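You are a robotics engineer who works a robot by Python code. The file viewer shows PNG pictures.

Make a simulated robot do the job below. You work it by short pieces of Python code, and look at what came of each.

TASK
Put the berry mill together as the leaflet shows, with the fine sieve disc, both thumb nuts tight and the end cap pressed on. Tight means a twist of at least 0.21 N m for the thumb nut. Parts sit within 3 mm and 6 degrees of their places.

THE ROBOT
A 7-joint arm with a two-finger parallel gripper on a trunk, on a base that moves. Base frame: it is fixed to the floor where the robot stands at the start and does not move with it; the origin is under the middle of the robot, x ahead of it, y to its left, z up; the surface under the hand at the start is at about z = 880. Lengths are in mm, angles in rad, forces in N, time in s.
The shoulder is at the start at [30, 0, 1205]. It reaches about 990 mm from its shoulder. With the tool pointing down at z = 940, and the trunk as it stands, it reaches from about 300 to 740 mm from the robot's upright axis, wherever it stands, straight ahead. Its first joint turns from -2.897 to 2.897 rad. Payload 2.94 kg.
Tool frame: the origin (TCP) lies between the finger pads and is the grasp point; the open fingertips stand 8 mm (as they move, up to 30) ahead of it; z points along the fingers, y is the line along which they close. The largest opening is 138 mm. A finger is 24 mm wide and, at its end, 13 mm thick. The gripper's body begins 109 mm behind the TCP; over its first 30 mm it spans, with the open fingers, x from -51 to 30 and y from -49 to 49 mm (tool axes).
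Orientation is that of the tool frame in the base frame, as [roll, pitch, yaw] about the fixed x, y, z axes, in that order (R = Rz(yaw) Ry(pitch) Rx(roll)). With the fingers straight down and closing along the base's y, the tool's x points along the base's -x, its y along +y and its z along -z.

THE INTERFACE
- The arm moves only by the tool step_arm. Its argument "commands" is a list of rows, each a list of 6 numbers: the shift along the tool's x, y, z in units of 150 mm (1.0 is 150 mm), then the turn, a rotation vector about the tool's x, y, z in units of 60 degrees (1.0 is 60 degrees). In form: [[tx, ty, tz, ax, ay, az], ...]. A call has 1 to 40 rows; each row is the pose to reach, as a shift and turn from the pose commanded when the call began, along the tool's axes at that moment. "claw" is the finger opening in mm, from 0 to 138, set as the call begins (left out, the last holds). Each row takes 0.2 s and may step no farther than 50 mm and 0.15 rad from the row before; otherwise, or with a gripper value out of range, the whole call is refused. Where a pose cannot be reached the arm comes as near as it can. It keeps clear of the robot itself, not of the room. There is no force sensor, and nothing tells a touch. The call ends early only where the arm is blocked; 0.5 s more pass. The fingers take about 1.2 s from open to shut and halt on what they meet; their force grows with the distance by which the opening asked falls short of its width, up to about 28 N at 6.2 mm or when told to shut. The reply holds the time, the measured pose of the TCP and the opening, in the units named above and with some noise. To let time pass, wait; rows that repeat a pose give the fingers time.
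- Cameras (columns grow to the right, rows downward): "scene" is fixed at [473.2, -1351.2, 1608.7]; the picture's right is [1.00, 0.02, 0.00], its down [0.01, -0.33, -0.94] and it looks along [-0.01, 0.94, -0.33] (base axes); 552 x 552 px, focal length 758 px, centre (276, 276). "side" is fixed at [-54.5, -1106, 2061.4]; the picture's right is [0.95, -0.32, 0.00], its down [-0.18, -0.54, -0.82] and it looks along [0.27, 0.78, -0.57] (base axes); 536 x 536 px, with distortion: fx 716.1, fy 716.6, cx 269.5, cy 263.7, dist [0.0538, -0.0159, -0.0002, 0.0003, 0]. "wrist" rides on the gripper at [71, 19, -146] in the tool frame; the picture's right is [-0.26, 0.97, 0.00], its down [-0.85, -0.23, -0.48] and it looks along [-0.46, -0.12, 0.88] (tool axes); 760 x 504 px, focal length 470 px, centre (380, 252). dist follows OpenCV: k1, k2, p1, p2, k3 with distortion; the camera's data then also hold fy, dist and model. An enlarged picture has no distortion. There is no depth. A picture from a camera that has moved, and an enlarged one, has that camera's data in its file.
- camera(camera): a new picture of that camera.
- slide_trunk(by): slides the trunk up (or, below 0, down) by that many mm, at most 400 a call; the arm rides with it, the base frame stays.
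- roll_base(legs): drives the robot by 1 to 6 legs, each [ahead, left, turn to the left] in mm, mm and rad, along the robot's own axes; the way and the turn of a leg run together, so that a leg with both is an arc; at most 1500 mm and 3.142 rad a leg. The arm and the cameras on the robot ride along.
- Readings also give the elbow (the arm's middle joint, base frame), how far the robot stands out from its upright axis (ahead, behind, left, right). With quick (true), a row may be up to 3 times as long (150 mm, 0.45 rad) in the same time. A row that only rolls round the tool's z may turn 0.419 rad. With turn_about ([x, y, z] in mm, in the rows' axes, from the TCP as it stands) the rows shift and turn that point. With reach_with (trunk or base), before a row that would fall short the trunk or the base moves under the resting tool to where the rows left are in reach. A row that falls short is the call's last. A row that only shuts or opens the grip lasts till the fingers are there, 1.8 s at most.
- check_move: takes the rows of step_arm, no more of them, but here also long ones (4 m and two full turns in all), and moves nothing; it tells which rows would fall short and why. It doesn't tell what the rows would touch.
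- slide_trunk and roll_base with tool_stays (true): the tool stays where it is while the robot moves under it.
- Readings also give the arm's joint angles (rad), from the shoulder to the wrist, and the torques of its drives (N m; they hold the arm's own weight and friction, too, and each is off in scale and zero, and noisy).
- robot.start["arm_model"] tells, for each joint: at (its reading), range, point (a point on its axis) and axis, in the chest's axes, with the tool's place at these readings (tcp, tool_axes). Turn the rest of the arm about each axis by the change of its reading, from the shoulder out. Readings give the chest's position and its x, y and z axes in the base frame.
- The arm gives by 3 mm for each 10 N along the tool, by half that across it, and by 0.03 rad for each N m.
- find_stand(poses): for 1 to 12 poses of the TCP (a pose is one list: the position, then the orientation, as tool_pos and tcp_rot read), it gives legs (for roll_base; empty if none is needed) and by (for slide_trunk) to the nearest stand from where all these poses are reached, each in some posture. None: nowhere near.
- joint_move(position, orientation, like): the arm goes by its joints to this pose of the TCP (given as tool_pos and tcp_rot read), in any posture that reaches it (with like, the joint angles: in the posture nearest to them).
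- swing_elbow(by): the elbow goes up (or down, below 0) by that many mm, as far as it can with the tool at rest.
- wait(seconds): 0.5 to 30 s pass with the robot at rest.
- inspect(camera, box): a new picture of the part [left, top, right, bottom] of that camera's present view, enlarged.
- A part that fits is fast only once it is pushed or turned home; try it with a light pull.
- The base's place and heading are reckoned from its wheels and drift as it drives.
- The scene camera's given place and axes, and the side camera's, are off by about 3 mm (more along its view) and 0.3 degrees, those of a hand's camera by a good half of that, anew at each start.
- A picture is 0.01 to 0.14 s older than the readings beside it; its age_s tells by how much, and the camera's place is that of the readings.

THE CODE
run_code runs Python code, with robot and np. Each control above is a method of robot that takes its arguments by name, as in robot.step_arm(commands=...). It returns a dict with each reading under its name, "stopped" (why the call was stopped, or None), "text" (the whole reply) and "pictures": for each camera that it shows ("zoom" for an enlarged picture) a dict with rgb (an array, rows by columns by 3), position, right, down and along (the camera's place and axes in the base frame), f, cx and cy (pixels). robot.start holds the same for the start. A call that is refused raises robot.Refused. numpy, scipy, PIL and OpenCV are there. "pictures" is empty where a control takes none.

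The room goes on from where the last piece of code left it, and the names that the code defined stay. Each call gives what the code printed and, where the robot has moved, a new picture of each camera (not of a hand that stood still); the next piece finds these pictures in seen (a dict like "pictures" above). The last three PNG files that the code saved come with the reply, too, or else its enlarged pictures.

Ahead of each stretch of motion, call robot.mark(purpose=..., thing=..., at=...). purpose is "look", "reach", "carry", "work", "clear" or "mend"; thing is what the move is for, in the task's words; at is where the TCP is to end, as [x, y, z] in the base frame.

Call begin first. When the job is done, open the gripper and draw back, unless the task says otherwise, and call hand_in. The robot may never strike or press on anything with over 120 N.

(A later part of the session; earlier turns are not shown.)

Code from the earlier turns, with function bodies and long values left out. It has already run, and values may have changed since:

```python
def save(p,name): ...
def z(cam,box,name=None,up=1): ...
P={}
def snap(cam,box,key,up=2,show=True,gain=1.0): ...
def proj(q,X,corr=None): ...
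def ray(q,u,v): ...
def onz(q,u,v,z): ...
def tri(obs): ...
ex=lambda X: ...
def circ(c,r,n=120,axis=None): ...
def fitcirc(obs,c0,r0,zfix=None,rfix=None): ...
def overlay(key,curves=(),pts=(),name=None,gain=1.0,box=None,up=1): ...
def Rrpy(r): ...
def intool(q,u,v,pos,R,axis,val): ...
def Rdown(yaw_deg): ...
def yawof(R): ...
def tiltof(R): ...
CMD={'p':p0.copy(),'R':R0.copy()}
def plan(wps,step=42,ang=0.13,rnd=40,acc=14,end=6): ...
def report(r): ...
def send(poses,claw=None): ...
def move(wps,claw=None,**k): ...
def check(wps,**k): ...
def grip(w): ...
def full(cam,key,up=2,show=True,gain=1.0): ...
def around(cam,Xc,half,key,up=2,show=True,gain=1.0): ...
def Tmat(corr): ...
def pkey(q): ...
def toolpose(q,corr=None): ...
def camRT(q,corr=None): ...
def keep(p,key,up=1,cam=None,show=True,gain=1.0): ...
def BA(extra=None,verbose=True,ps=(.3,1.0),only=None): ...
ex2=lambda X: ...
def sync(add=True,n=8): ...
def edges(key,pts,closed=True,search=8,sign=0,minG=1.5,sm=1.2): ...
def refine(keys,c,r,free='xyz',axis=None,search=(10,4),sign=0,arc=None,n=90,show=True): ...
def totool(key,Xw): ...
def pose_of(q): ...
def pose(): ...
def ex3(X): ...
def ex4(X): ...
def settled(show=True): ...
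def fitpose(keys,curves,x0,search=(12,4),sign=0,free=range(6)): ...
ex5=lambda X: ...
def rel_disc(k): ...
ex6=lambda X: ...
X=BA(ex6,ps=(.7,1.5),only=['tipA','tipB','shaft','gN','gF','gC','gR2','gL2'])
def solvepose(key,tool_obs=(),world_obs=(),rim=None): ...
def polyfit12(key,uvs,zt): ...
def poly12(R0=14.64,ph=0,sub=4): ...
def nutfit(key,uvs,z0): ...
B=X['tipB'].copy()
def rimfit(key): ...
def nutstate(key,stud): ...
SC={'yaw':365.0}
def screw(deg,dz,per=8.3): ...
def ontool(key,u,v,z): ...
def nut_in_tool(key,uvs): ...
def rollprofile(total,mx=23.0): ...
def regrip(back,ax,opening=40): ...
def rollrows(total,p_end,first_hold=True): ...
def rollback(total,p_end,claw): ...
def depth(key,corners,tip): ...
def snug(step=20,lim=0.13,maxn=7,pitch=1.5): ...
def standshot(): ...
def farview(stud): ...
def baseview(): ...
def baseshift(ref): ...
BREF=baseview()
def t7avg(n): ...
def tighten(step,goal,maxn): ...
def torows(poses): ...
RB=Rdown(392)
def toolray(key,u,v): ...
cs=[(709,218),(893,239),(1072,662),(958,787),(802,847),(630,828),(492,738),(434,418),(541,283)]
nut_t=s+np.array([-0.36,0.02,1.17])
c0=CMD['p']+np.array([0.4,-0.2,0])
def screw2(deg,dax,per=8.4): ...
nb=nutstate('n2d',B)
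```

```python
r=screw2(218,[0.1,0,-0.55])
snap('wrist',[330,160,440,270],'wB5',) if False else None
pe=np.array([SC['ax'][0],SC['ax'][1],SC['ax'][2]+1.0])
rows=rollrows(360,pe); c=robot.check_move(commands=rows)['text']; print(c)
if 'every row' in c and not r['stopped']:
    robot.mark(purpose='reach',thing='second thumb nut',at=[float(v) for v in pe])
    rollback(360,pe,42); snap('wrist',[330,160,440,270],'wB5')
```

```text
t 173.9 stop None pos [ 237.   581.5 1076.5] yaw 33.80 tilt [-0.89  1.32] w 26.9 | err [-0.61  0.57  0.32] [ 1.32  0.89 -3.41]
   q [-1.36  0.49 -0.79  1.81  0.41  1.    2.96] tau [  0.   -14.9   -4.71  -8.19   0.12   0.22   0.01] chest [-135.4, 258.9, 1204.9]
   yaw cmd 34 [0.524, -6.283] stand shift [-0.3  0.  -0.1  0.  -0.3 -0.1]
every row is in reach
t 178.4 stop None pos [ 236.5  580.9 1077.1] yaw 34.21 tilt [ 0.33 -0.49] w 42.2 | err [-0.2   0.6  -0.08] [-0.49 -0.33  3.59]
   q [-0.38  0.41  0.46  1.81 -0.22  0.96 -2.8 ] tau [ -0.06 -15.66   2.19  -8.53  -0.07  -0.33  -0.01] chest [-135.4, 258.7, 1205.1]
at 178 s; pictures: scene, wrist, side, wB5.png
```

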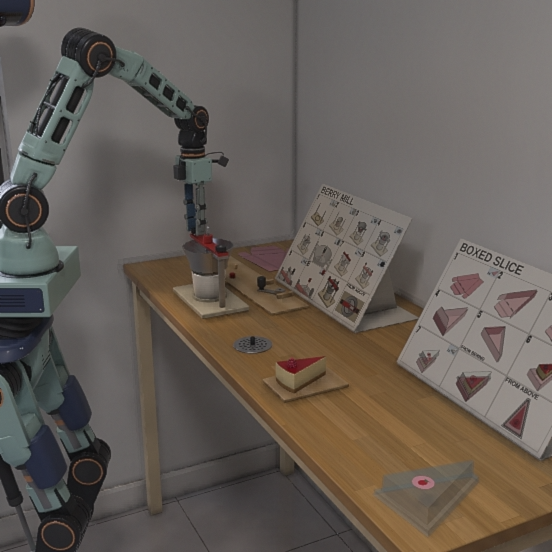

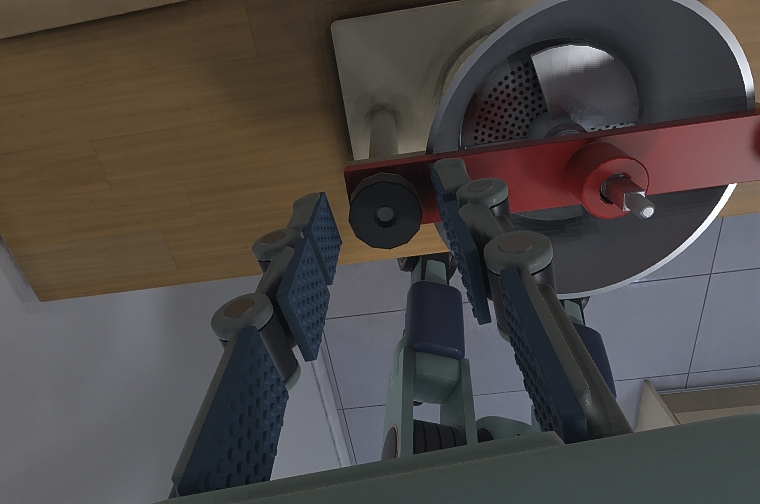

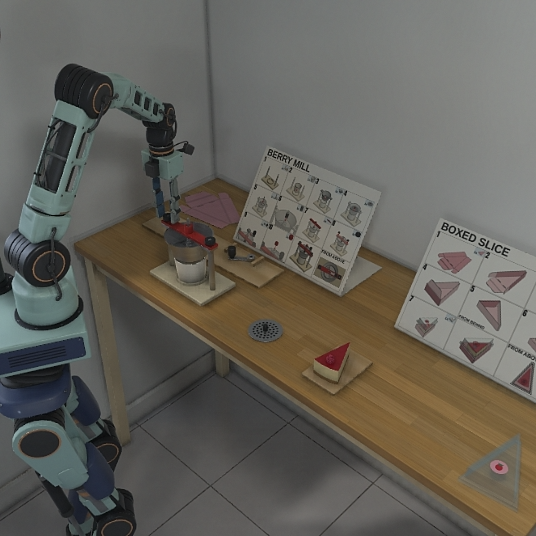

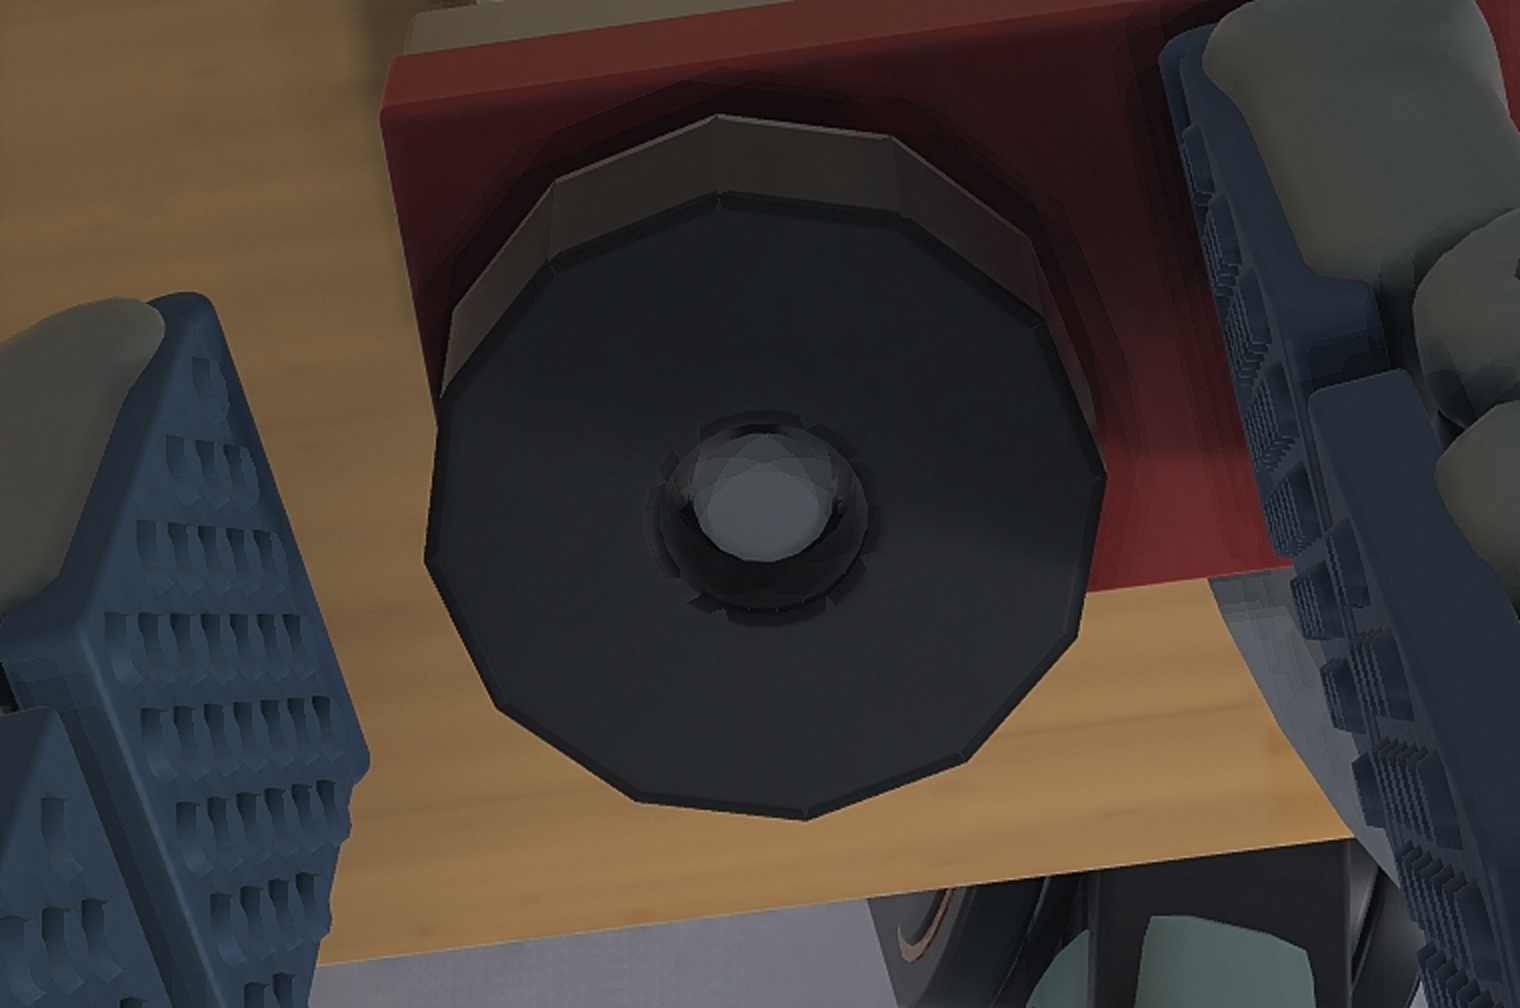

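```python
depth('wB5',[(719,190),(902,211),(1044,321),(1105,476),(1078,637),(965,762),(807,821),(637,801),(499,709),(424,561),(441,396),(550,257)],(763,497))
nut_t=np.array([0.,0.,19.7])
def spin(deg,dz,mx=16.0):
    prof=rollprofile(deg,mx); rows=[[0.,0.,float(-dz/150),0.,0.,float(a/60)] for a in prof]
    r=robot.step_arm(commands=rows); SC['yaw']-=deg; CMD['p']=CMD['p']+[0,0,dz]; CMD['R']=Rdown(SC['yaw']); SC['ax']=CMD['p'].copy(); report(r)
    print('   yaw cmd',SC['yaw'],'stand shift',np.round(baseshift(BREF).ravel(),1)); return r
robot.mark(purpose='work',thing='second thumb nut',at=[236.7,580.3,1076.0])
grip(0); r=spin(360,-0.9)
pe=CMD['p']+[0,0,-0.35]
rows=rollrows(360,pe); c=robot.check_move(commands=rows)['text']; print(c)
if 'every row' in c and not r['stopped']:
    robot.mark(purpose='reach',thing='second thumb nut',at=[float(v) for v in pe])
    rollback(360,pe,42); snap('wrist',[330,160,440,270],'wB6')
```

```text
nut [-0.17  0.49 19.66] phase 7.53 depth 2.10
t 179.1 stop None pos [ 236.8  580.5 1076.9] yaw 34.21 tilt [1.99 0.63] w 26.7 | err [ 0.1   0.2  -0.28] [ 0.63 -1.99  3.59]
   q [-0.38  0.41  0.46  1.82 -0.22  0.96 -2.8 ] tau [ -0.59 -16.29   3.52  -9.19   0.11  -0.23  -0.01] chest [-135.3, 258.6, 1205.1]
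t 184.4 stop None pos [ 235.8  581.  1075.6] yaw 34.26 tilt [2.15 2.18] w 26.7 | err [-0.9   0.7  -0.68] [ 2.17 -2.15  4.59]
   q [-1.4   0.5  -0.83  1.82  0.43  1.    2.94] tau [  0.27 -16.04  -5.93 -10.08  -0.04  -0.39  -0.03] chest [-134.8, 260.1, 1203.9]
   yaw cmd 34 stand shift [-0.3  0.  -0.1  0.  -0.3 -0.1]
every row is in reach
t 188.8 stop None pos [ 236.3  580.8 1075.9] yaw 34.55 tilt [-2.13 -2.19] w 42.1 | err [-0.4   0.5  -0.03] [-2.18  2.15  9.59]
   q [-0.38  0.41  0.46  1.81 -0.22  0.96 -2.81] tau [  0.22 -16.1    2.27  -8.82   0.05  -0.14   0.09] chest [-134.9, 259.9, 1204.1]
at 189 s; pictures: scene, wrist, side, wB6.png
```

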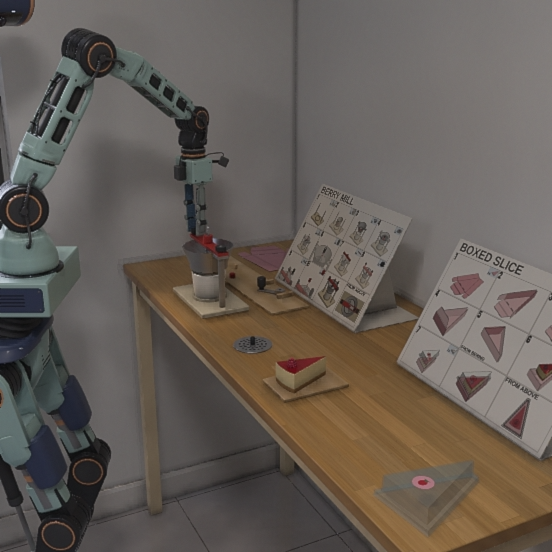

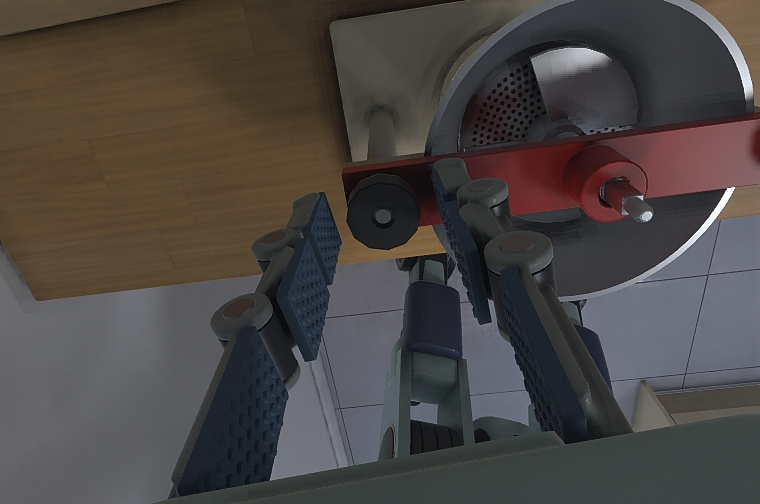

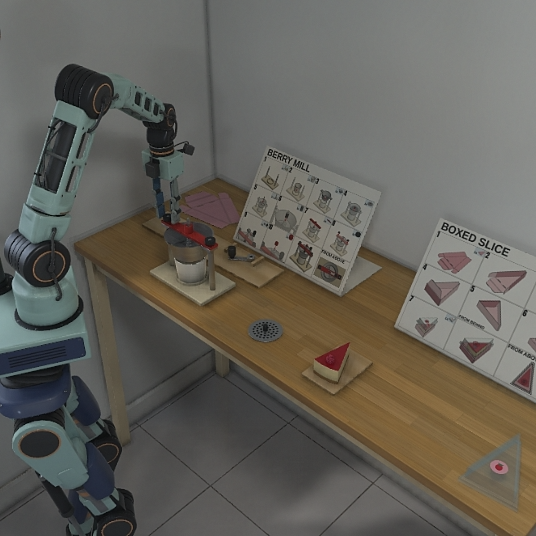

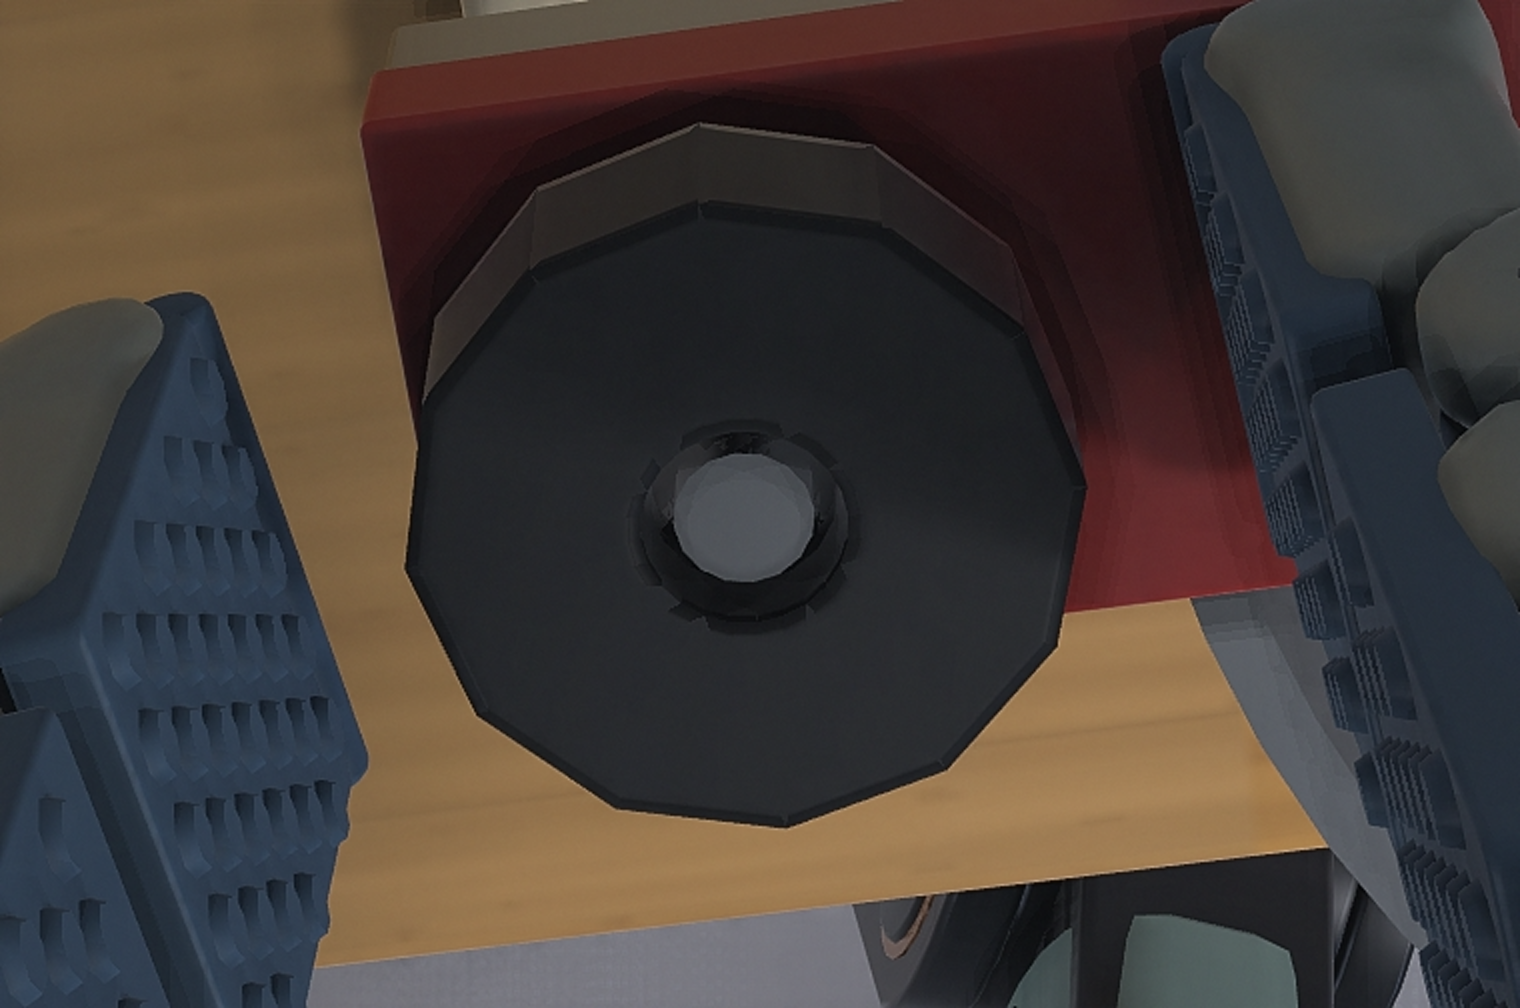

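```python
depth('wB6',[(700,199),(883,221),(1025,332),(1086,487),(1058,647),(945,770),(788,828),(618,808),(479,715),(405,567),(423,403),(531,265)],(744,517))
Hc=np.array(X['crankH'])
def crop(key,Xw,half,up,name,gain=1.5):
    u,v=proj(key,Xw); b=[max(0,int(u-half)),max(0,int(v-half)),int(u+half),int(v+half)]
    overlay(key,box=b,up=up,name=name,gain=gain); print(name,key,'box',b,'up',up); return b
mid=Hc+np.array([-22,14,0])
b1=crop('n1b',mid,170,3,'o1'); b2=crop('n2d',mid,170,3,'o2')
around('side',mid,26,'sC0',up=2,gain=1.5)
```

```text
nut [-0.38 -0.4  19.79] phase 7.81 depth 0.86
o1 n1b box [1099, 112, 1439, 452] up 3
o2 n2d box [120, 304, 460, 644] up 3
at 189 s; pictures: o1.png, o2.png, sC0.png
```

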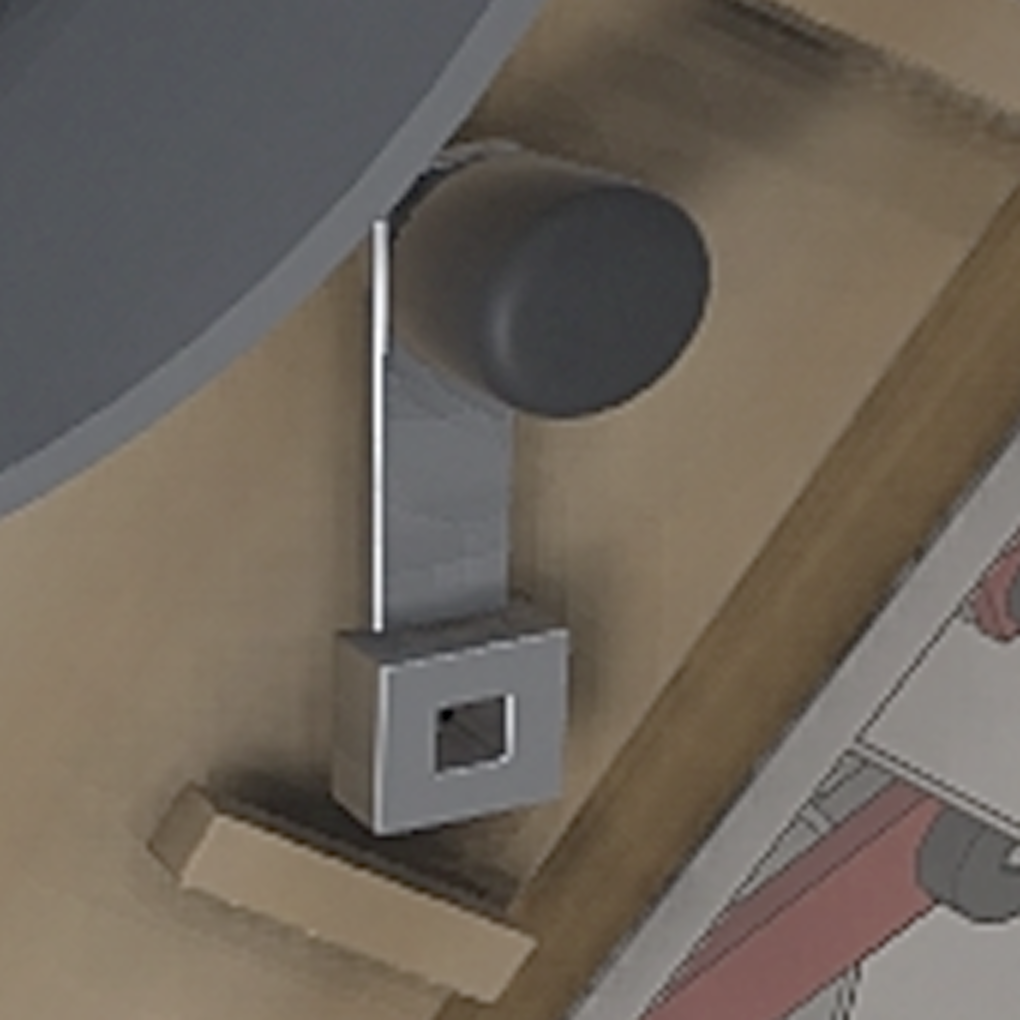

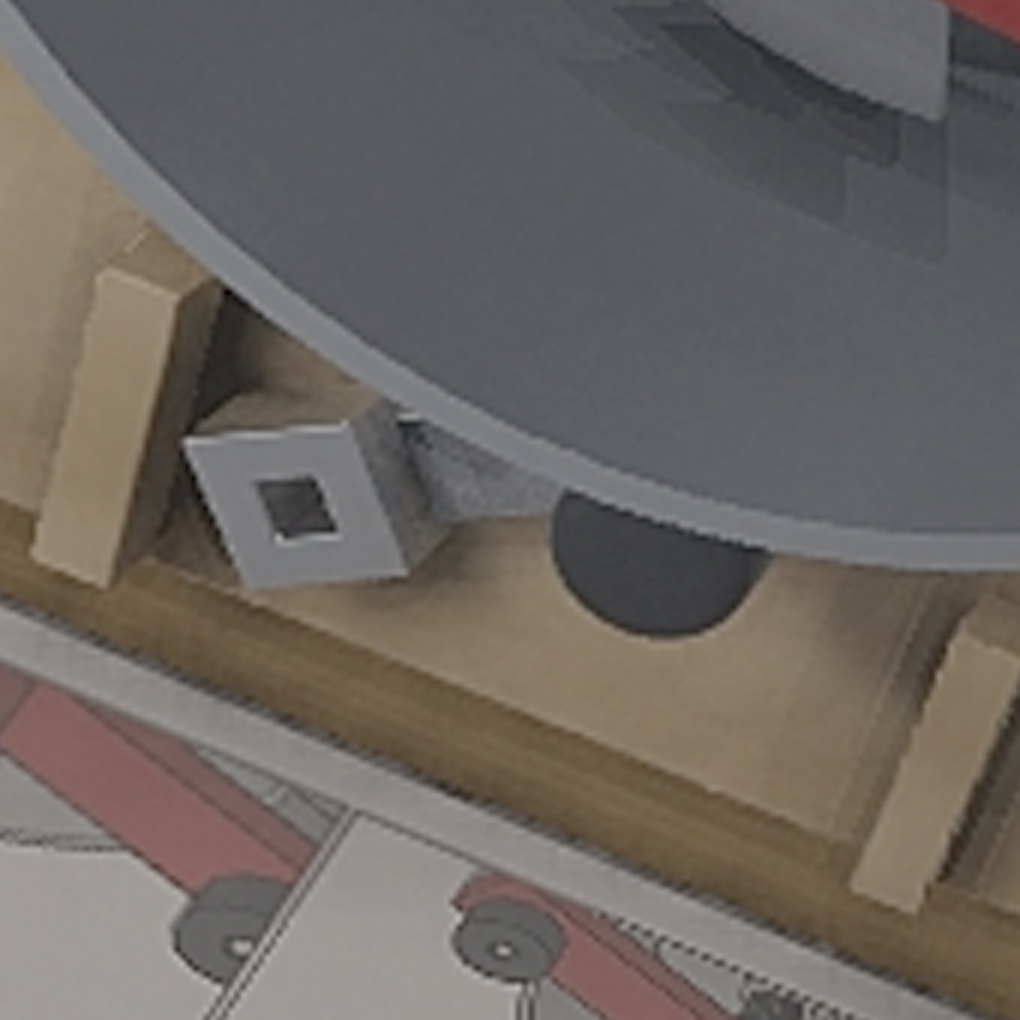

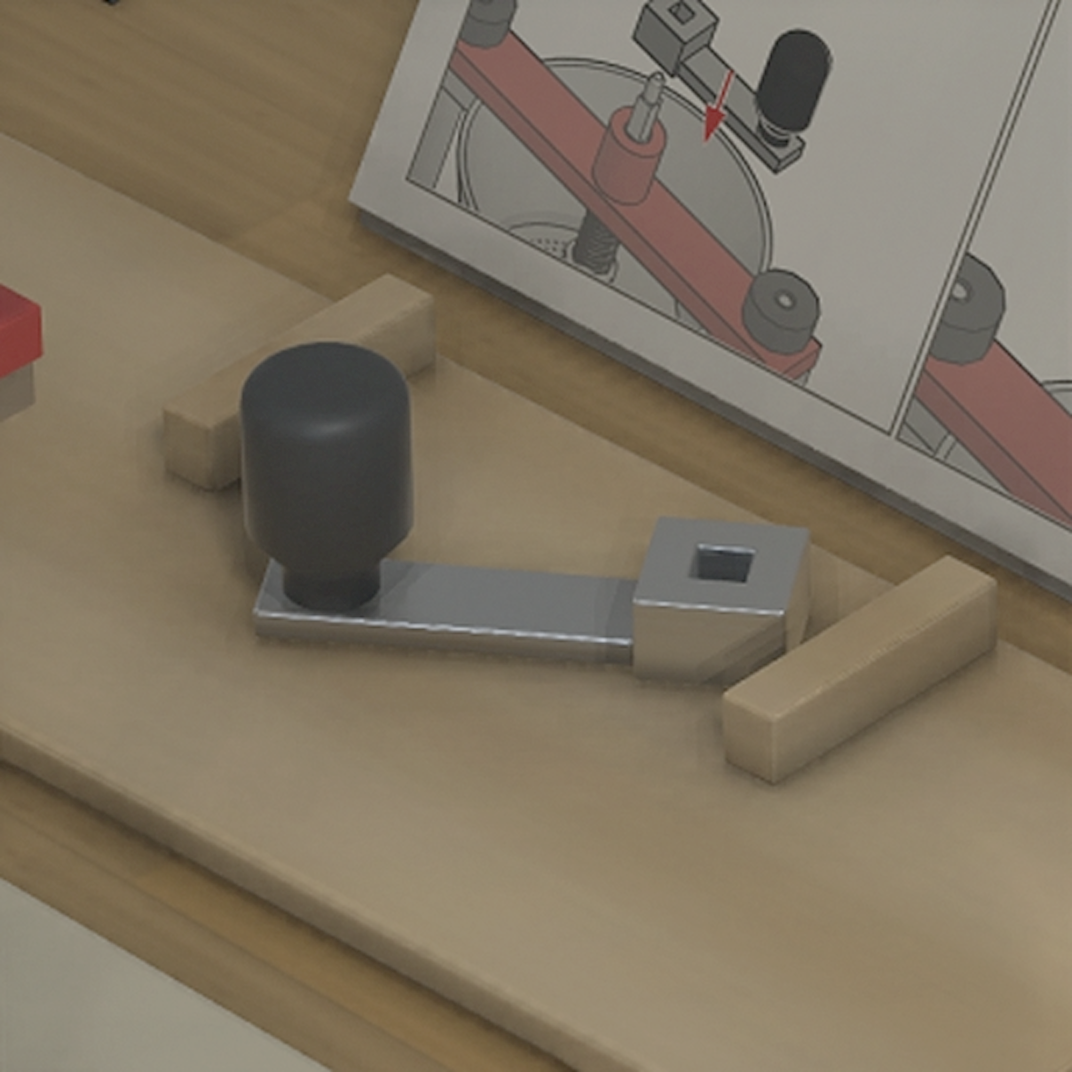

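```python
def f1(u,v): return ('n1b',b1[0]+u/3,b1[1]+v/3)
def f2(u,v): return ('n2d',b2[0]+u/3,b2[1]+v/3)
def f3(u,v): return ('sC0',u/2,v/2)
print(P['sC0']['rgb'].shape)
hub=np.array([tri([f1(380,666),f2(347,424),f3(635,600)]),tri([f1(568,629),f2(407,573),f3(659,518)]),tri([f1(561,797),f2(246,587),f3(809,529)]),tri([f1(377,834),f2(186,440),f3(785,612)])])
print(hub,hub.mean(0)); print([np.linalg.norm(hub[i]-hub[(i+1)%4]) for i in range(4)])
e=(hub[0]+hub[1]-hub[2]-hub[3]); e2=(hub[1]+hub[2]-hub[0]-hub[3]); print('arm yaw',np.degrees(np.arctan2(e[1],e[0])),np.degrees(np.arctan2(e2[1],e2[0]))+90)
rib=np.array([tri([f1(216,815),f2(180,293),f3(724,698)]),tri([f1(181,880),f2(104,270),f3(774,719)]),tri([f1(537,942),f2(108,587),f3(947,556)]),tri([f1(490,1002),f2(33,555),f3(996,579)])])
print('rib',rib)
print('knob top',tri([f1(605,298),f3(326,385)]))
ya=np.arctan2(e[1],e[0]); Ra=np.array([[np.cos(ya),-np.sin(ya),0],[np.sin(ya),np.cos(ya),0],[0,0,1]])
print('rib in crank frame',(rib-hub.mean(0))@Ra)
print('knob',(tri([f1(605,298),f3(326,385)])-hub.mean(0))@Ra)
print('hub bottom',onz('sC0',635/2,676/2,885.2), 'arm top',[ (onz('sC0',*np.array(f3(635,640)[1:]),z)-hub.mean(0))@Ra for z in (889,890,891)])
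```

```text
(1072, 1072, 3)
[[399.97 525.72 964.57]
 [407.93 540.94 962.45]
 [417.78 531.8  967.54]
 [410.15 517.13 969.13]] [408.96 528.9  965.93]
[np.float64(17.30681608024957), np.float64(14.36775758704641), np.float64(16.61459821099364), np.float64(14.07850713789136)]
arm yaw 138.4652027780972 152.46554473445772
rib [[400.67 506.57 968.24]
 [402.94 500.74 970.22]
 [426.2  523.07 970.75]
 [427.69 516.44 972.75]]
knob top [383.67 549.93 971.22]
rib in crank frame [[ -8.59  22.21   2.31]
 [-14.17  25.07   4.3 ]
 [-16.77  -7.07   4.82]
 [-22.28  -3.1    6.82]]
knob [32.88  1.03  5.3 ]
hub bottom [428.11 635.24 885.2 ] arm top [array([ 55.63, -91.39, -76.93]), array([ 54.96, -90.  , -75.93]), array([ 54.28, -88.61, -74.93])]
at 189 s; pictures: none, as the robot has not moved
```

```python
def f3(u,v): return ('sC0',u,v)
hub=np.array([tri([f1(380,666),f2(347,424),f3(635,600)]),tri([f1(568,629),f2(407,573),f3(659,518)]),tri([f1(561,797),f2(246,587),f3(809,529)]),tri([f1(377,834),f2(186,440),f3(785,612)])])
print(hub,hub.mean(0)); print([np.linalg.norm(hub[i]-hub[(i+1)%4]) for i in range(4)])
e=(hub[0]+hub[1]-hub[2]-hub[3]); e2=(hub[1]+hub[2]-hub[0]-hub[3]); print('arm yaw',np.degrees(np.arctan2(e[1],e[0])),np.degrees(np.arctan2(e2[1],e2[0]))+90)
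rib=np.array([tri([f1(216,815),f2(180,293),f3(724,698)]),tri([f1(181,880),f2(104,270),f3(774,719)]),tri([f1(537,942),f2(108,587),f3(947,556)]),tri([f1(490,1002),f2(33,555),f3(996,579)])])
print('rib',rib)
kn=tri([f1(605,298),f3(326,385)]); print('knob top',kn)
ya=np.arctan2(e[1],e[0]); Ra=np.array([[np.cos(ya),-np.sin(ya),0],[np.sin(ya),np.cos(ya),0],[0,0,1]])
print('rib in crank frame',(rib-hub.mean(0))@Ra)
print('knob',(kn-hub.mean(0))@Ra)
print('hub bottom',[(onz('sC0',635,676,z)-hub.mean(0))@Ra for z in (884,885,886,887)])
print('arm top',[ (onz('sC0',633,640,z)-hub.mean(0))@Ra for z in (889,890,891)],[(onz('sC0',254,612,z)-hub.mean(0))@Ra for z in (889,890,891)])
```

```text
[[444.24 533.16 900.49]
 [454.03 552.09 900.47]
 [473.04 542.2  900.62]
 [463.23 523.38 900.45]] [458.63 537.71 900.51]
[np.float64(21.313687974978574), np.float64(21.42335528876991), np.float64(21.221447150040763), np.float64(21.36274067556353)]
arm yaw 152.63243921823837 152.55562600434897
rib [[449.86 509.6  897.95]
 [454.85 502.28 898.12]
 [490.29 532.27 898.46]
 [494.5  523.96 898.63]]
knob top [408.93 564.4  924.5 ]
rib in crank frame [[ -5.13  29.    -2.56]
 [-12.92  33.2   -2.39]
 [-30.62  -9.72  -2.05]
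 [-38.17  -4.28  -1.88]]
knob [56.41 -0.85 23.99]
hub bottom [array([ 11.7 ,   5.35, -16.51]), array([ 11.44,   6.8 , -15.51]), array([ 11.18,   8.24, -14.51]), array([ 10.91,   9.68, -13.51])]
arm top [array([ 12.18,   3.72, -11.51]), array([ 11.92,   5.18, -10.51]), array([11.65,  6.63, -9.51])] [array([ 66.41,   4.45, -11.51]), array([ 66.1 ,   5.9 , -10.51]), array([65.79,  7.35, -9.51])]
at 189 s; pictures: none, as the robot has not moved
```

```python
robot.mark(purpose='work',thing='second thumb nut',at=[236.7,580.3,1074.8])
grip(0); r=spin(315,-0.8)
pe=CMD['p']+[0,0,-0.25]
rows=rollrows(225,pe); c=robot.check_move(commands=rows)['text']; print(c)
if 'every row' in c and not r['stopped'] and abs(r['joint torques'][6])<0.2:
    robot.mark(purpose='reach',thing='second thumb nut',at=[float(v) for v in pe])
    rollback(225,pe,42); snap('wrist',[330,160,440,270],'wB7'); full('wrist','n2e',show=False)
```

```text
t 189.6 stop None pos [ 236.1  581.2 1075.7] yaw 33.80 tilt [-1.33 -1.61] w 26.6 | err [-0.6   0.9  -0.23] [-1.61  1.33 -3.41]
   q [-0.38  0.41  0.45  1.81 -0.22  0.96 -2.8 ] tau [  0.85 -16.28   1.69  -8.46  -0.08  -0.06  -0.09] chest [-134.9, 260.0, 1204.0]
t 194.3 stop None pos [ 236.6  581.4 1074.6] yaw 78.84 tilt [ 1.56 -0.31] w 26.6 | err [-0.1   1.1  -0.53] [-0.31 -1.56 -2.81]
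   q [-1.26  0.45 -0.65  1.82  0.33  0.97  2.25] tau [  0.24 -15.    -4.51  -7.16  -0.06  -0.49   0.06] chest [-135.1, 259.8, 1204.3]
   yaw cmd 79 stand shift [-0.3  0.  -0.1  0.  -0.3 -0.1]
every row is in reach
t 197.9 stop None pos [ 237.6  580.5 1074. ] yaw 304.19 tilt [1.58 2.28] w 42.0 | err [ 0.9   0.2  -0.88] [ 2.28 -1.59  3.38]
   q [-0.61  0.38  0.16  1.82 -0.08  0.94 -1.35] tau [  0.39 -17.24   0.69  -9.35  -0.04  -0.05  -0.01] chest [-134.8, 259.9, 1204.1]
at 198 s; pictures: scene, wrist, side, wB7.png
```

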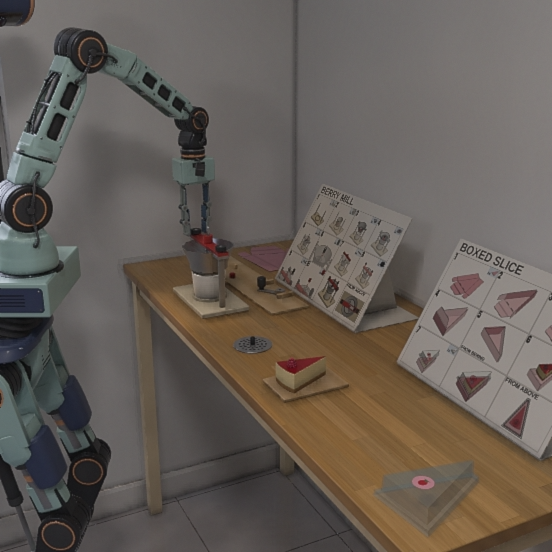

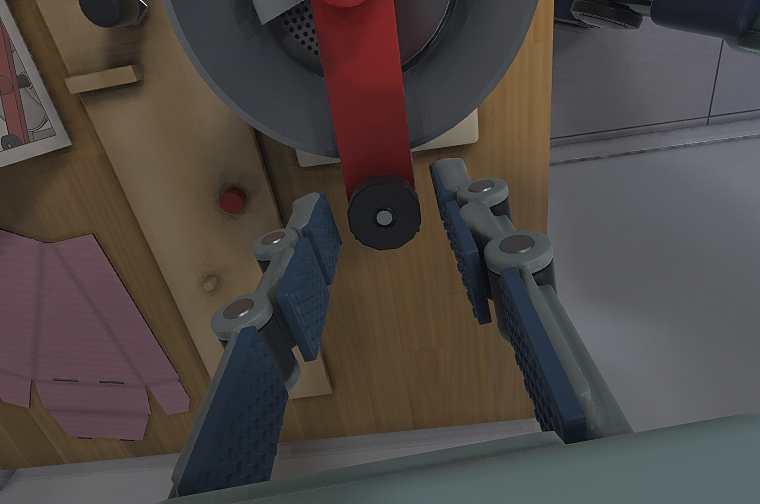

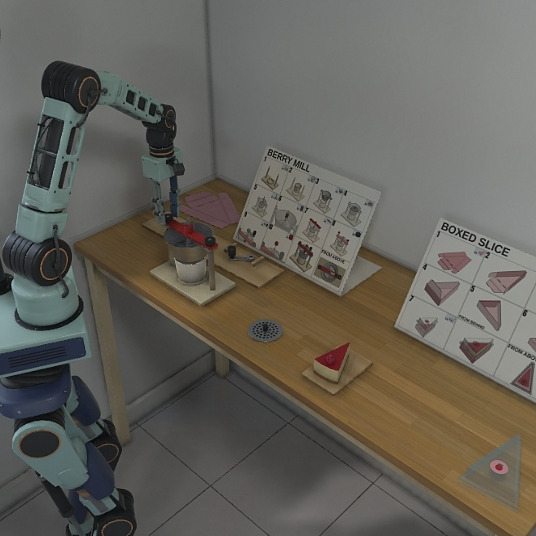

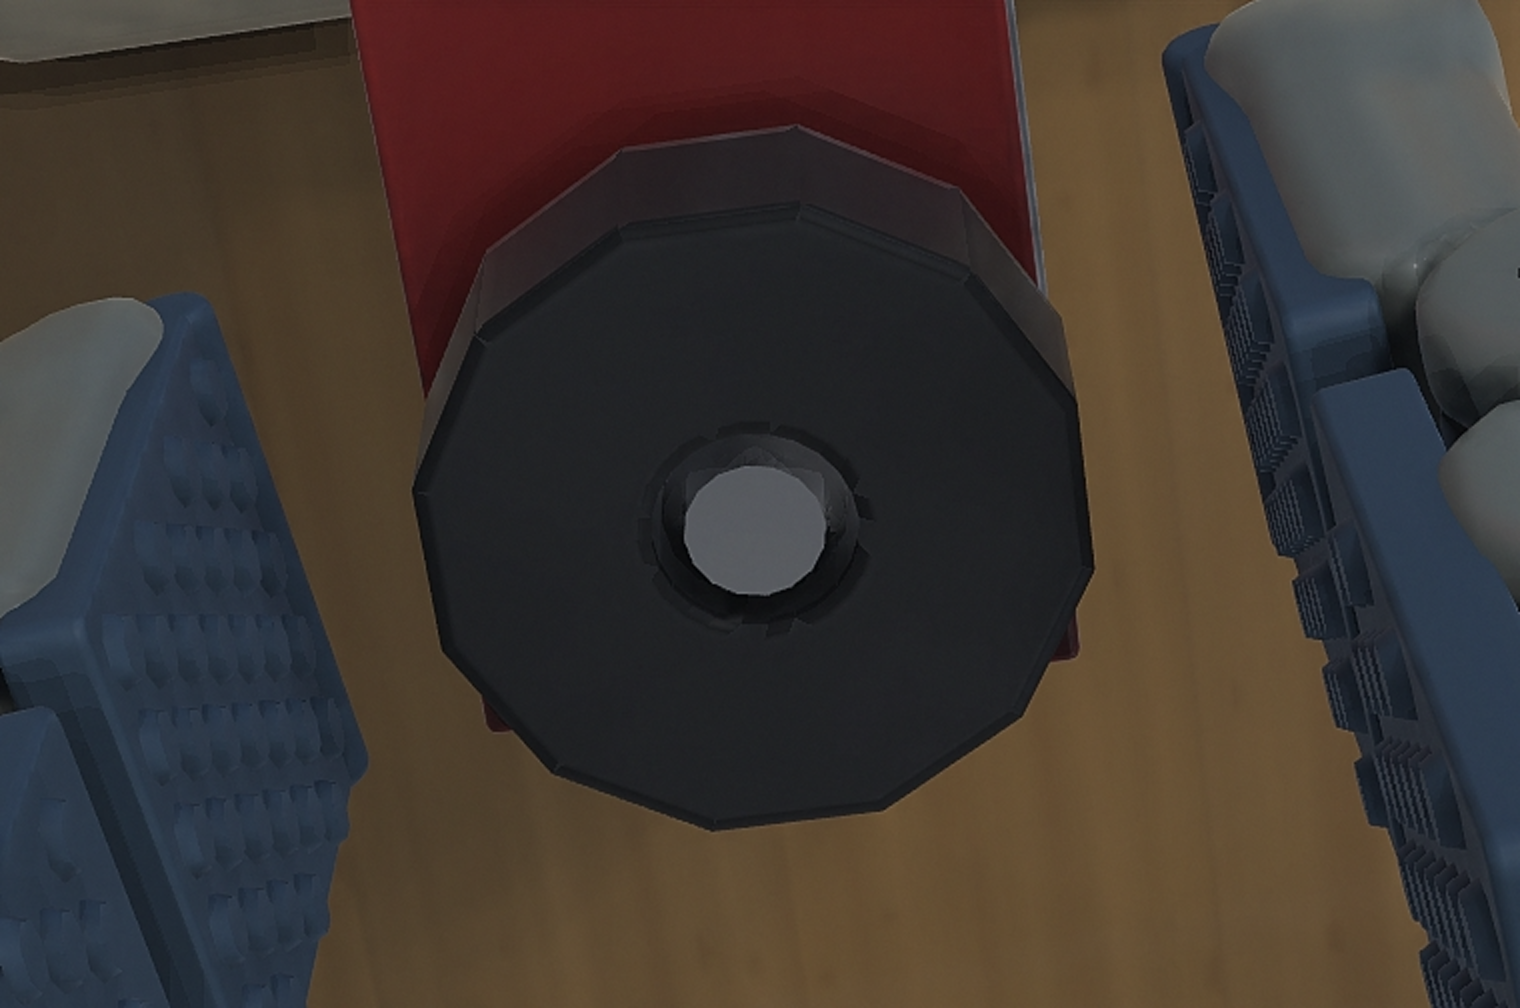

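```python
depth('wB7',[(801,200),(970,266),(1077,402),(1094,568),(1023,715),(884,809),(713,831),(555,772),(443,649),(414,493),(476,335),(617,226)],(755,530))
robot.mark(purpose='work',thing='second thumb nut',at=[236.7,580.3,1074.4])
grip(0); SC['ax']=CMD['p'].copy(); nut_t=np.array([0.,0.,19.7])
hist=[]
for st in (75,25,20,15,15):
    r=screw(st,-0.6*st/360); ye=(yawof(Rrpy(r['tcp_rot']))-SC['yaw']+180)%360-180
    sh=baseshift(BREF); hist.append(r['joint torques'][6]); print('   >>> tau7',hist[-1],'by yaw lag %.2f'%(np.radians(ye)/.03),'shift',np.round(sh.ravel(),1))
    if r['stopped'] or abs(sh).max()>1.2 or hist[-1]>0.45 or (len(hist)>2 and np.mean(hist[-2:])>0.31): break
snap('wrist',[330,160,440,270],'wB8'); full('wrist','n2f',show=False)
```

```text
nut [-0.62  0.05 19.82] phase -7.86 depth -0.25
t 198.6 stop None pos [ 237.6  580.5 1074.1] yaw 304.19 tilt [-0.07  1.16] w 26.7 | err [ 0.9   0.2  -0.78] [1.16 0.07 3.38]
   q [-0.61  0.38  0.16  1.82 -0.08  0.94 -1.35] tau [  0.79 -16.32   0.43  -9.13   0.09  -0.19  -0.1 ] chest [-134.9, 259.9, 1204.1]
t 201.0 stop None pos [ 235.7  581.1 1074.1] yaw 229.25 tilt [-1.3  -5.48] w 26.7 | err [-1.    0.8  -0.66] [-5.48  1.31  4.39]
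   q [-0.83  0.39 -0.1   1.82  0.04  0.94 -0.14] tau [  0.91 -17.61  -1.91 -10.16   0.12  -1.08   0.14] chest [-135.1, 259.9, 1204.1]
   yaw cmd 229 [4.014, -3.84]
   >>> tau7 0.14 by yaw lag 0.15 shift [-0.3  0.  -0.1 -0.  -0.3 -0.1]
t 202.2 stop None pos [ 235.6  581.2 1074. ] yaw 204.33 tilt [-2.99 -3.1 ] w 26.7 | err [-1.1   0.9  -0.72] [-3.09  3.    5.72]
   q [-0.89  0.39 -0.17  1.82  0.08  0.95  0.27] tau [  1.14 -16.71  -3.09 -10.69  -0.07  -0.88   0.23] chest [-135.1, 259.8, 1204.1]
   yaw cmd 204 [3.491, -4.189]
   >>> tau7 0.23 by yaw lag 0.19 shift [-0.3  0.  -0.1  0.  -0.3 -0.1]
t 203.1 stop None pos [ 235.5  581.4 1073.9] yaw 184.67 tilt [ 2.2  -2.42] w 26.7 | err [-1.2   1.1  -0.78] [-2.43 -2.19 11.78]
   q [-0.94  0.39 -0.23  1.82  0.1   0.94  0.59] tau [  0.04 -17.35  -2.87  -9.19   0.11  -0.76   0.32] chest [-135.0, 260.0, 1204.1]
   yaw cmd 184 [3.142, -4.538]
   >>> tau7 0.32 by yaw lag 0.39 shift [-0.3  0.  -0.1  0.  -0.3 -0.1]
t 204.0 stop None pos [ 235.5  581.5 1073.9] yaw 169.54 tilt [-0.47 -2.55] w 26.7 | err [-1.2   1.2  -0.76] [-2.55  0.48  9.39]
   q [-1.    0.4  -0.31  1.82  0.14  0.95  0.82] tau [  1.13 -16.51  -3.48  -8.23  -0.12   0.8    0.32] chest [-135.1, 259.6, 1204.7]
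   yaw cmd 169 [2.967, -4.887]
   >>> tau7 0.32 by yaw lag 0.31 shift [-0.3  0.  -0.1  0.  -0.3 -0.1]
at 204 s; pictures: scene, wrist, side, wB8.png
```

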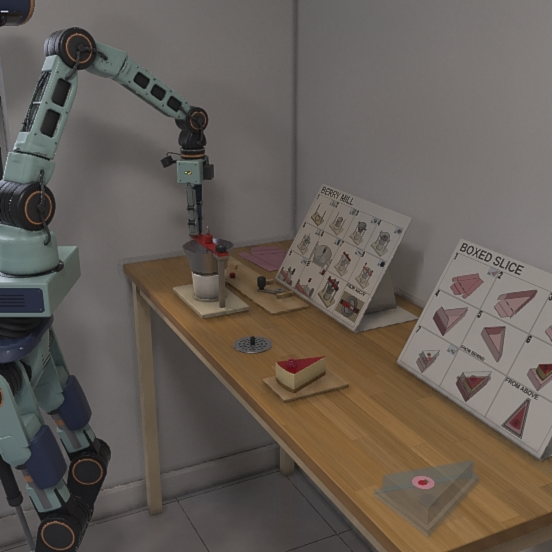

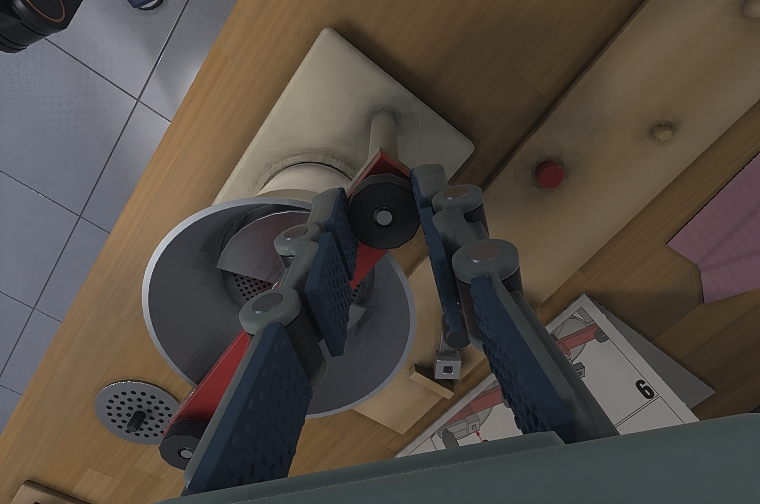

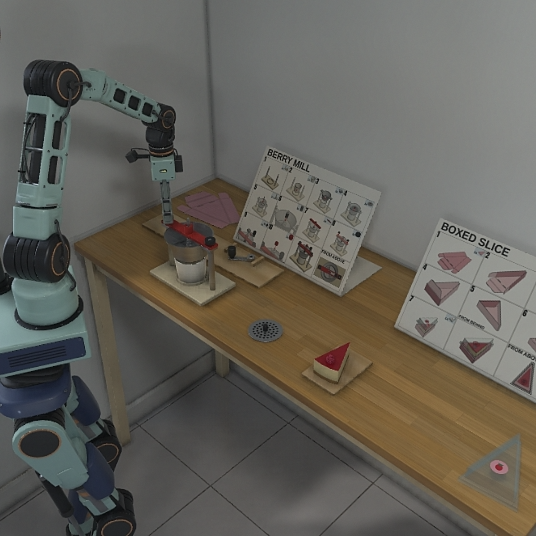

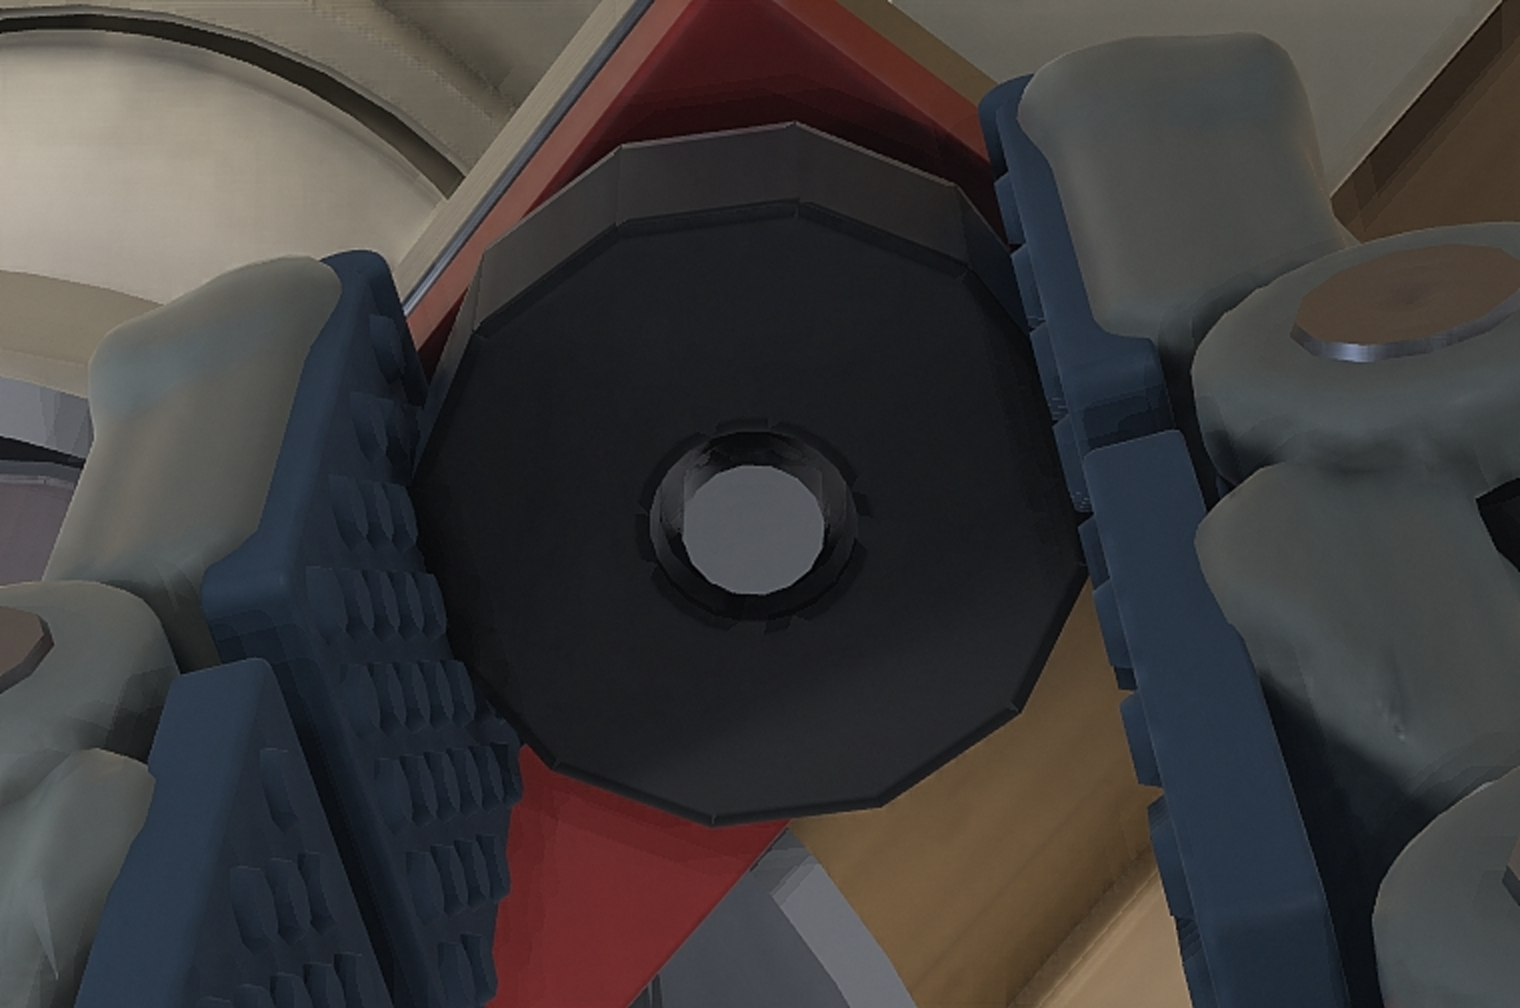

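```python
HUB=hub.mean(0); YC=152.6; RC=Rdown(YC); ex=RC[:,0]
gC=HUB+10.5*ex; hovC=np.array([gC[0],gC[1],900.5+31.3+18])
wps=[((236.7,580.3,1108),Rdown(167)),((gC[0]-25,gC[1]+4,1108),Rdown(155)),((gC[0],gC[1],1010),RC),(hovC,RC,22)]
poses=[(CMD['p'].copy(),CMD['R'].copy())]+plan(wps,rnd=60,end=5)
print(np.array([np.r_[p,yawof(R)] for p,R in poses]).round(0))
c=robot.check_move(commands=torows(poses))['text']; print(c)
if 'every row' in c:
    robot.mark(purpose='reach',thing='crank',at=[float(gC[0]),float(gC[1]),921.0])
    send(poses,38); SC['yaw']=YC
    settled(); full('wrist','w60',show=False); around('wrist',HUB,70,'w60z',up=2,gain=1.4)
    around('side',HUB+[0,0,12],24,'s60',up=2,gain=1.4)
```

```text
[[ 237.  580. 1075.  169.]
 [ 237.  580. 1089.  168.]
 [ 252.  578. 1108.  166.]
 [ 291.  570. 1108.  164.]
 [ 332.  563. 1108.  161.]
 [ 372.  556. 1108.  158.]
 [ 411.  549. 1098.  155.]
 [ 435.  545. 1066.  154.]
 [ 444.  543. 1029.  153.]
 [ 448.  543. 1004.  153.]
 [ 449.  543.  982.  153.]
 [ 449.  543.  961.  153.]
 [ 449.  543.  950.  153.]]
every row is in reach
t 207.3 stop None pos [448.8 544.6 947.8] yaw 152.69 tilt [2.08 1.84] w 37.9 | err [-0.51  2.06 -2.  ] [ 1.84 -2.08  1.63]
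   q [-0.65  0.97 -0.33  1.22  0.32  1.    0.77] tau [ -0.45 -25.02  -3.46  -8.38  -0.02  -0.29  -0.08] chest [-134.4, 258.7, 1204.1]
   settled [448.47 543.99 948.32] yaw 152.59 tilt [2.45 2.33] err [-0.84  1.44 -1.48] [ 2.33 -2.45 -0.11]
at 207 s; pictures: scene, wrist, side, w60z.png, s60.png
```

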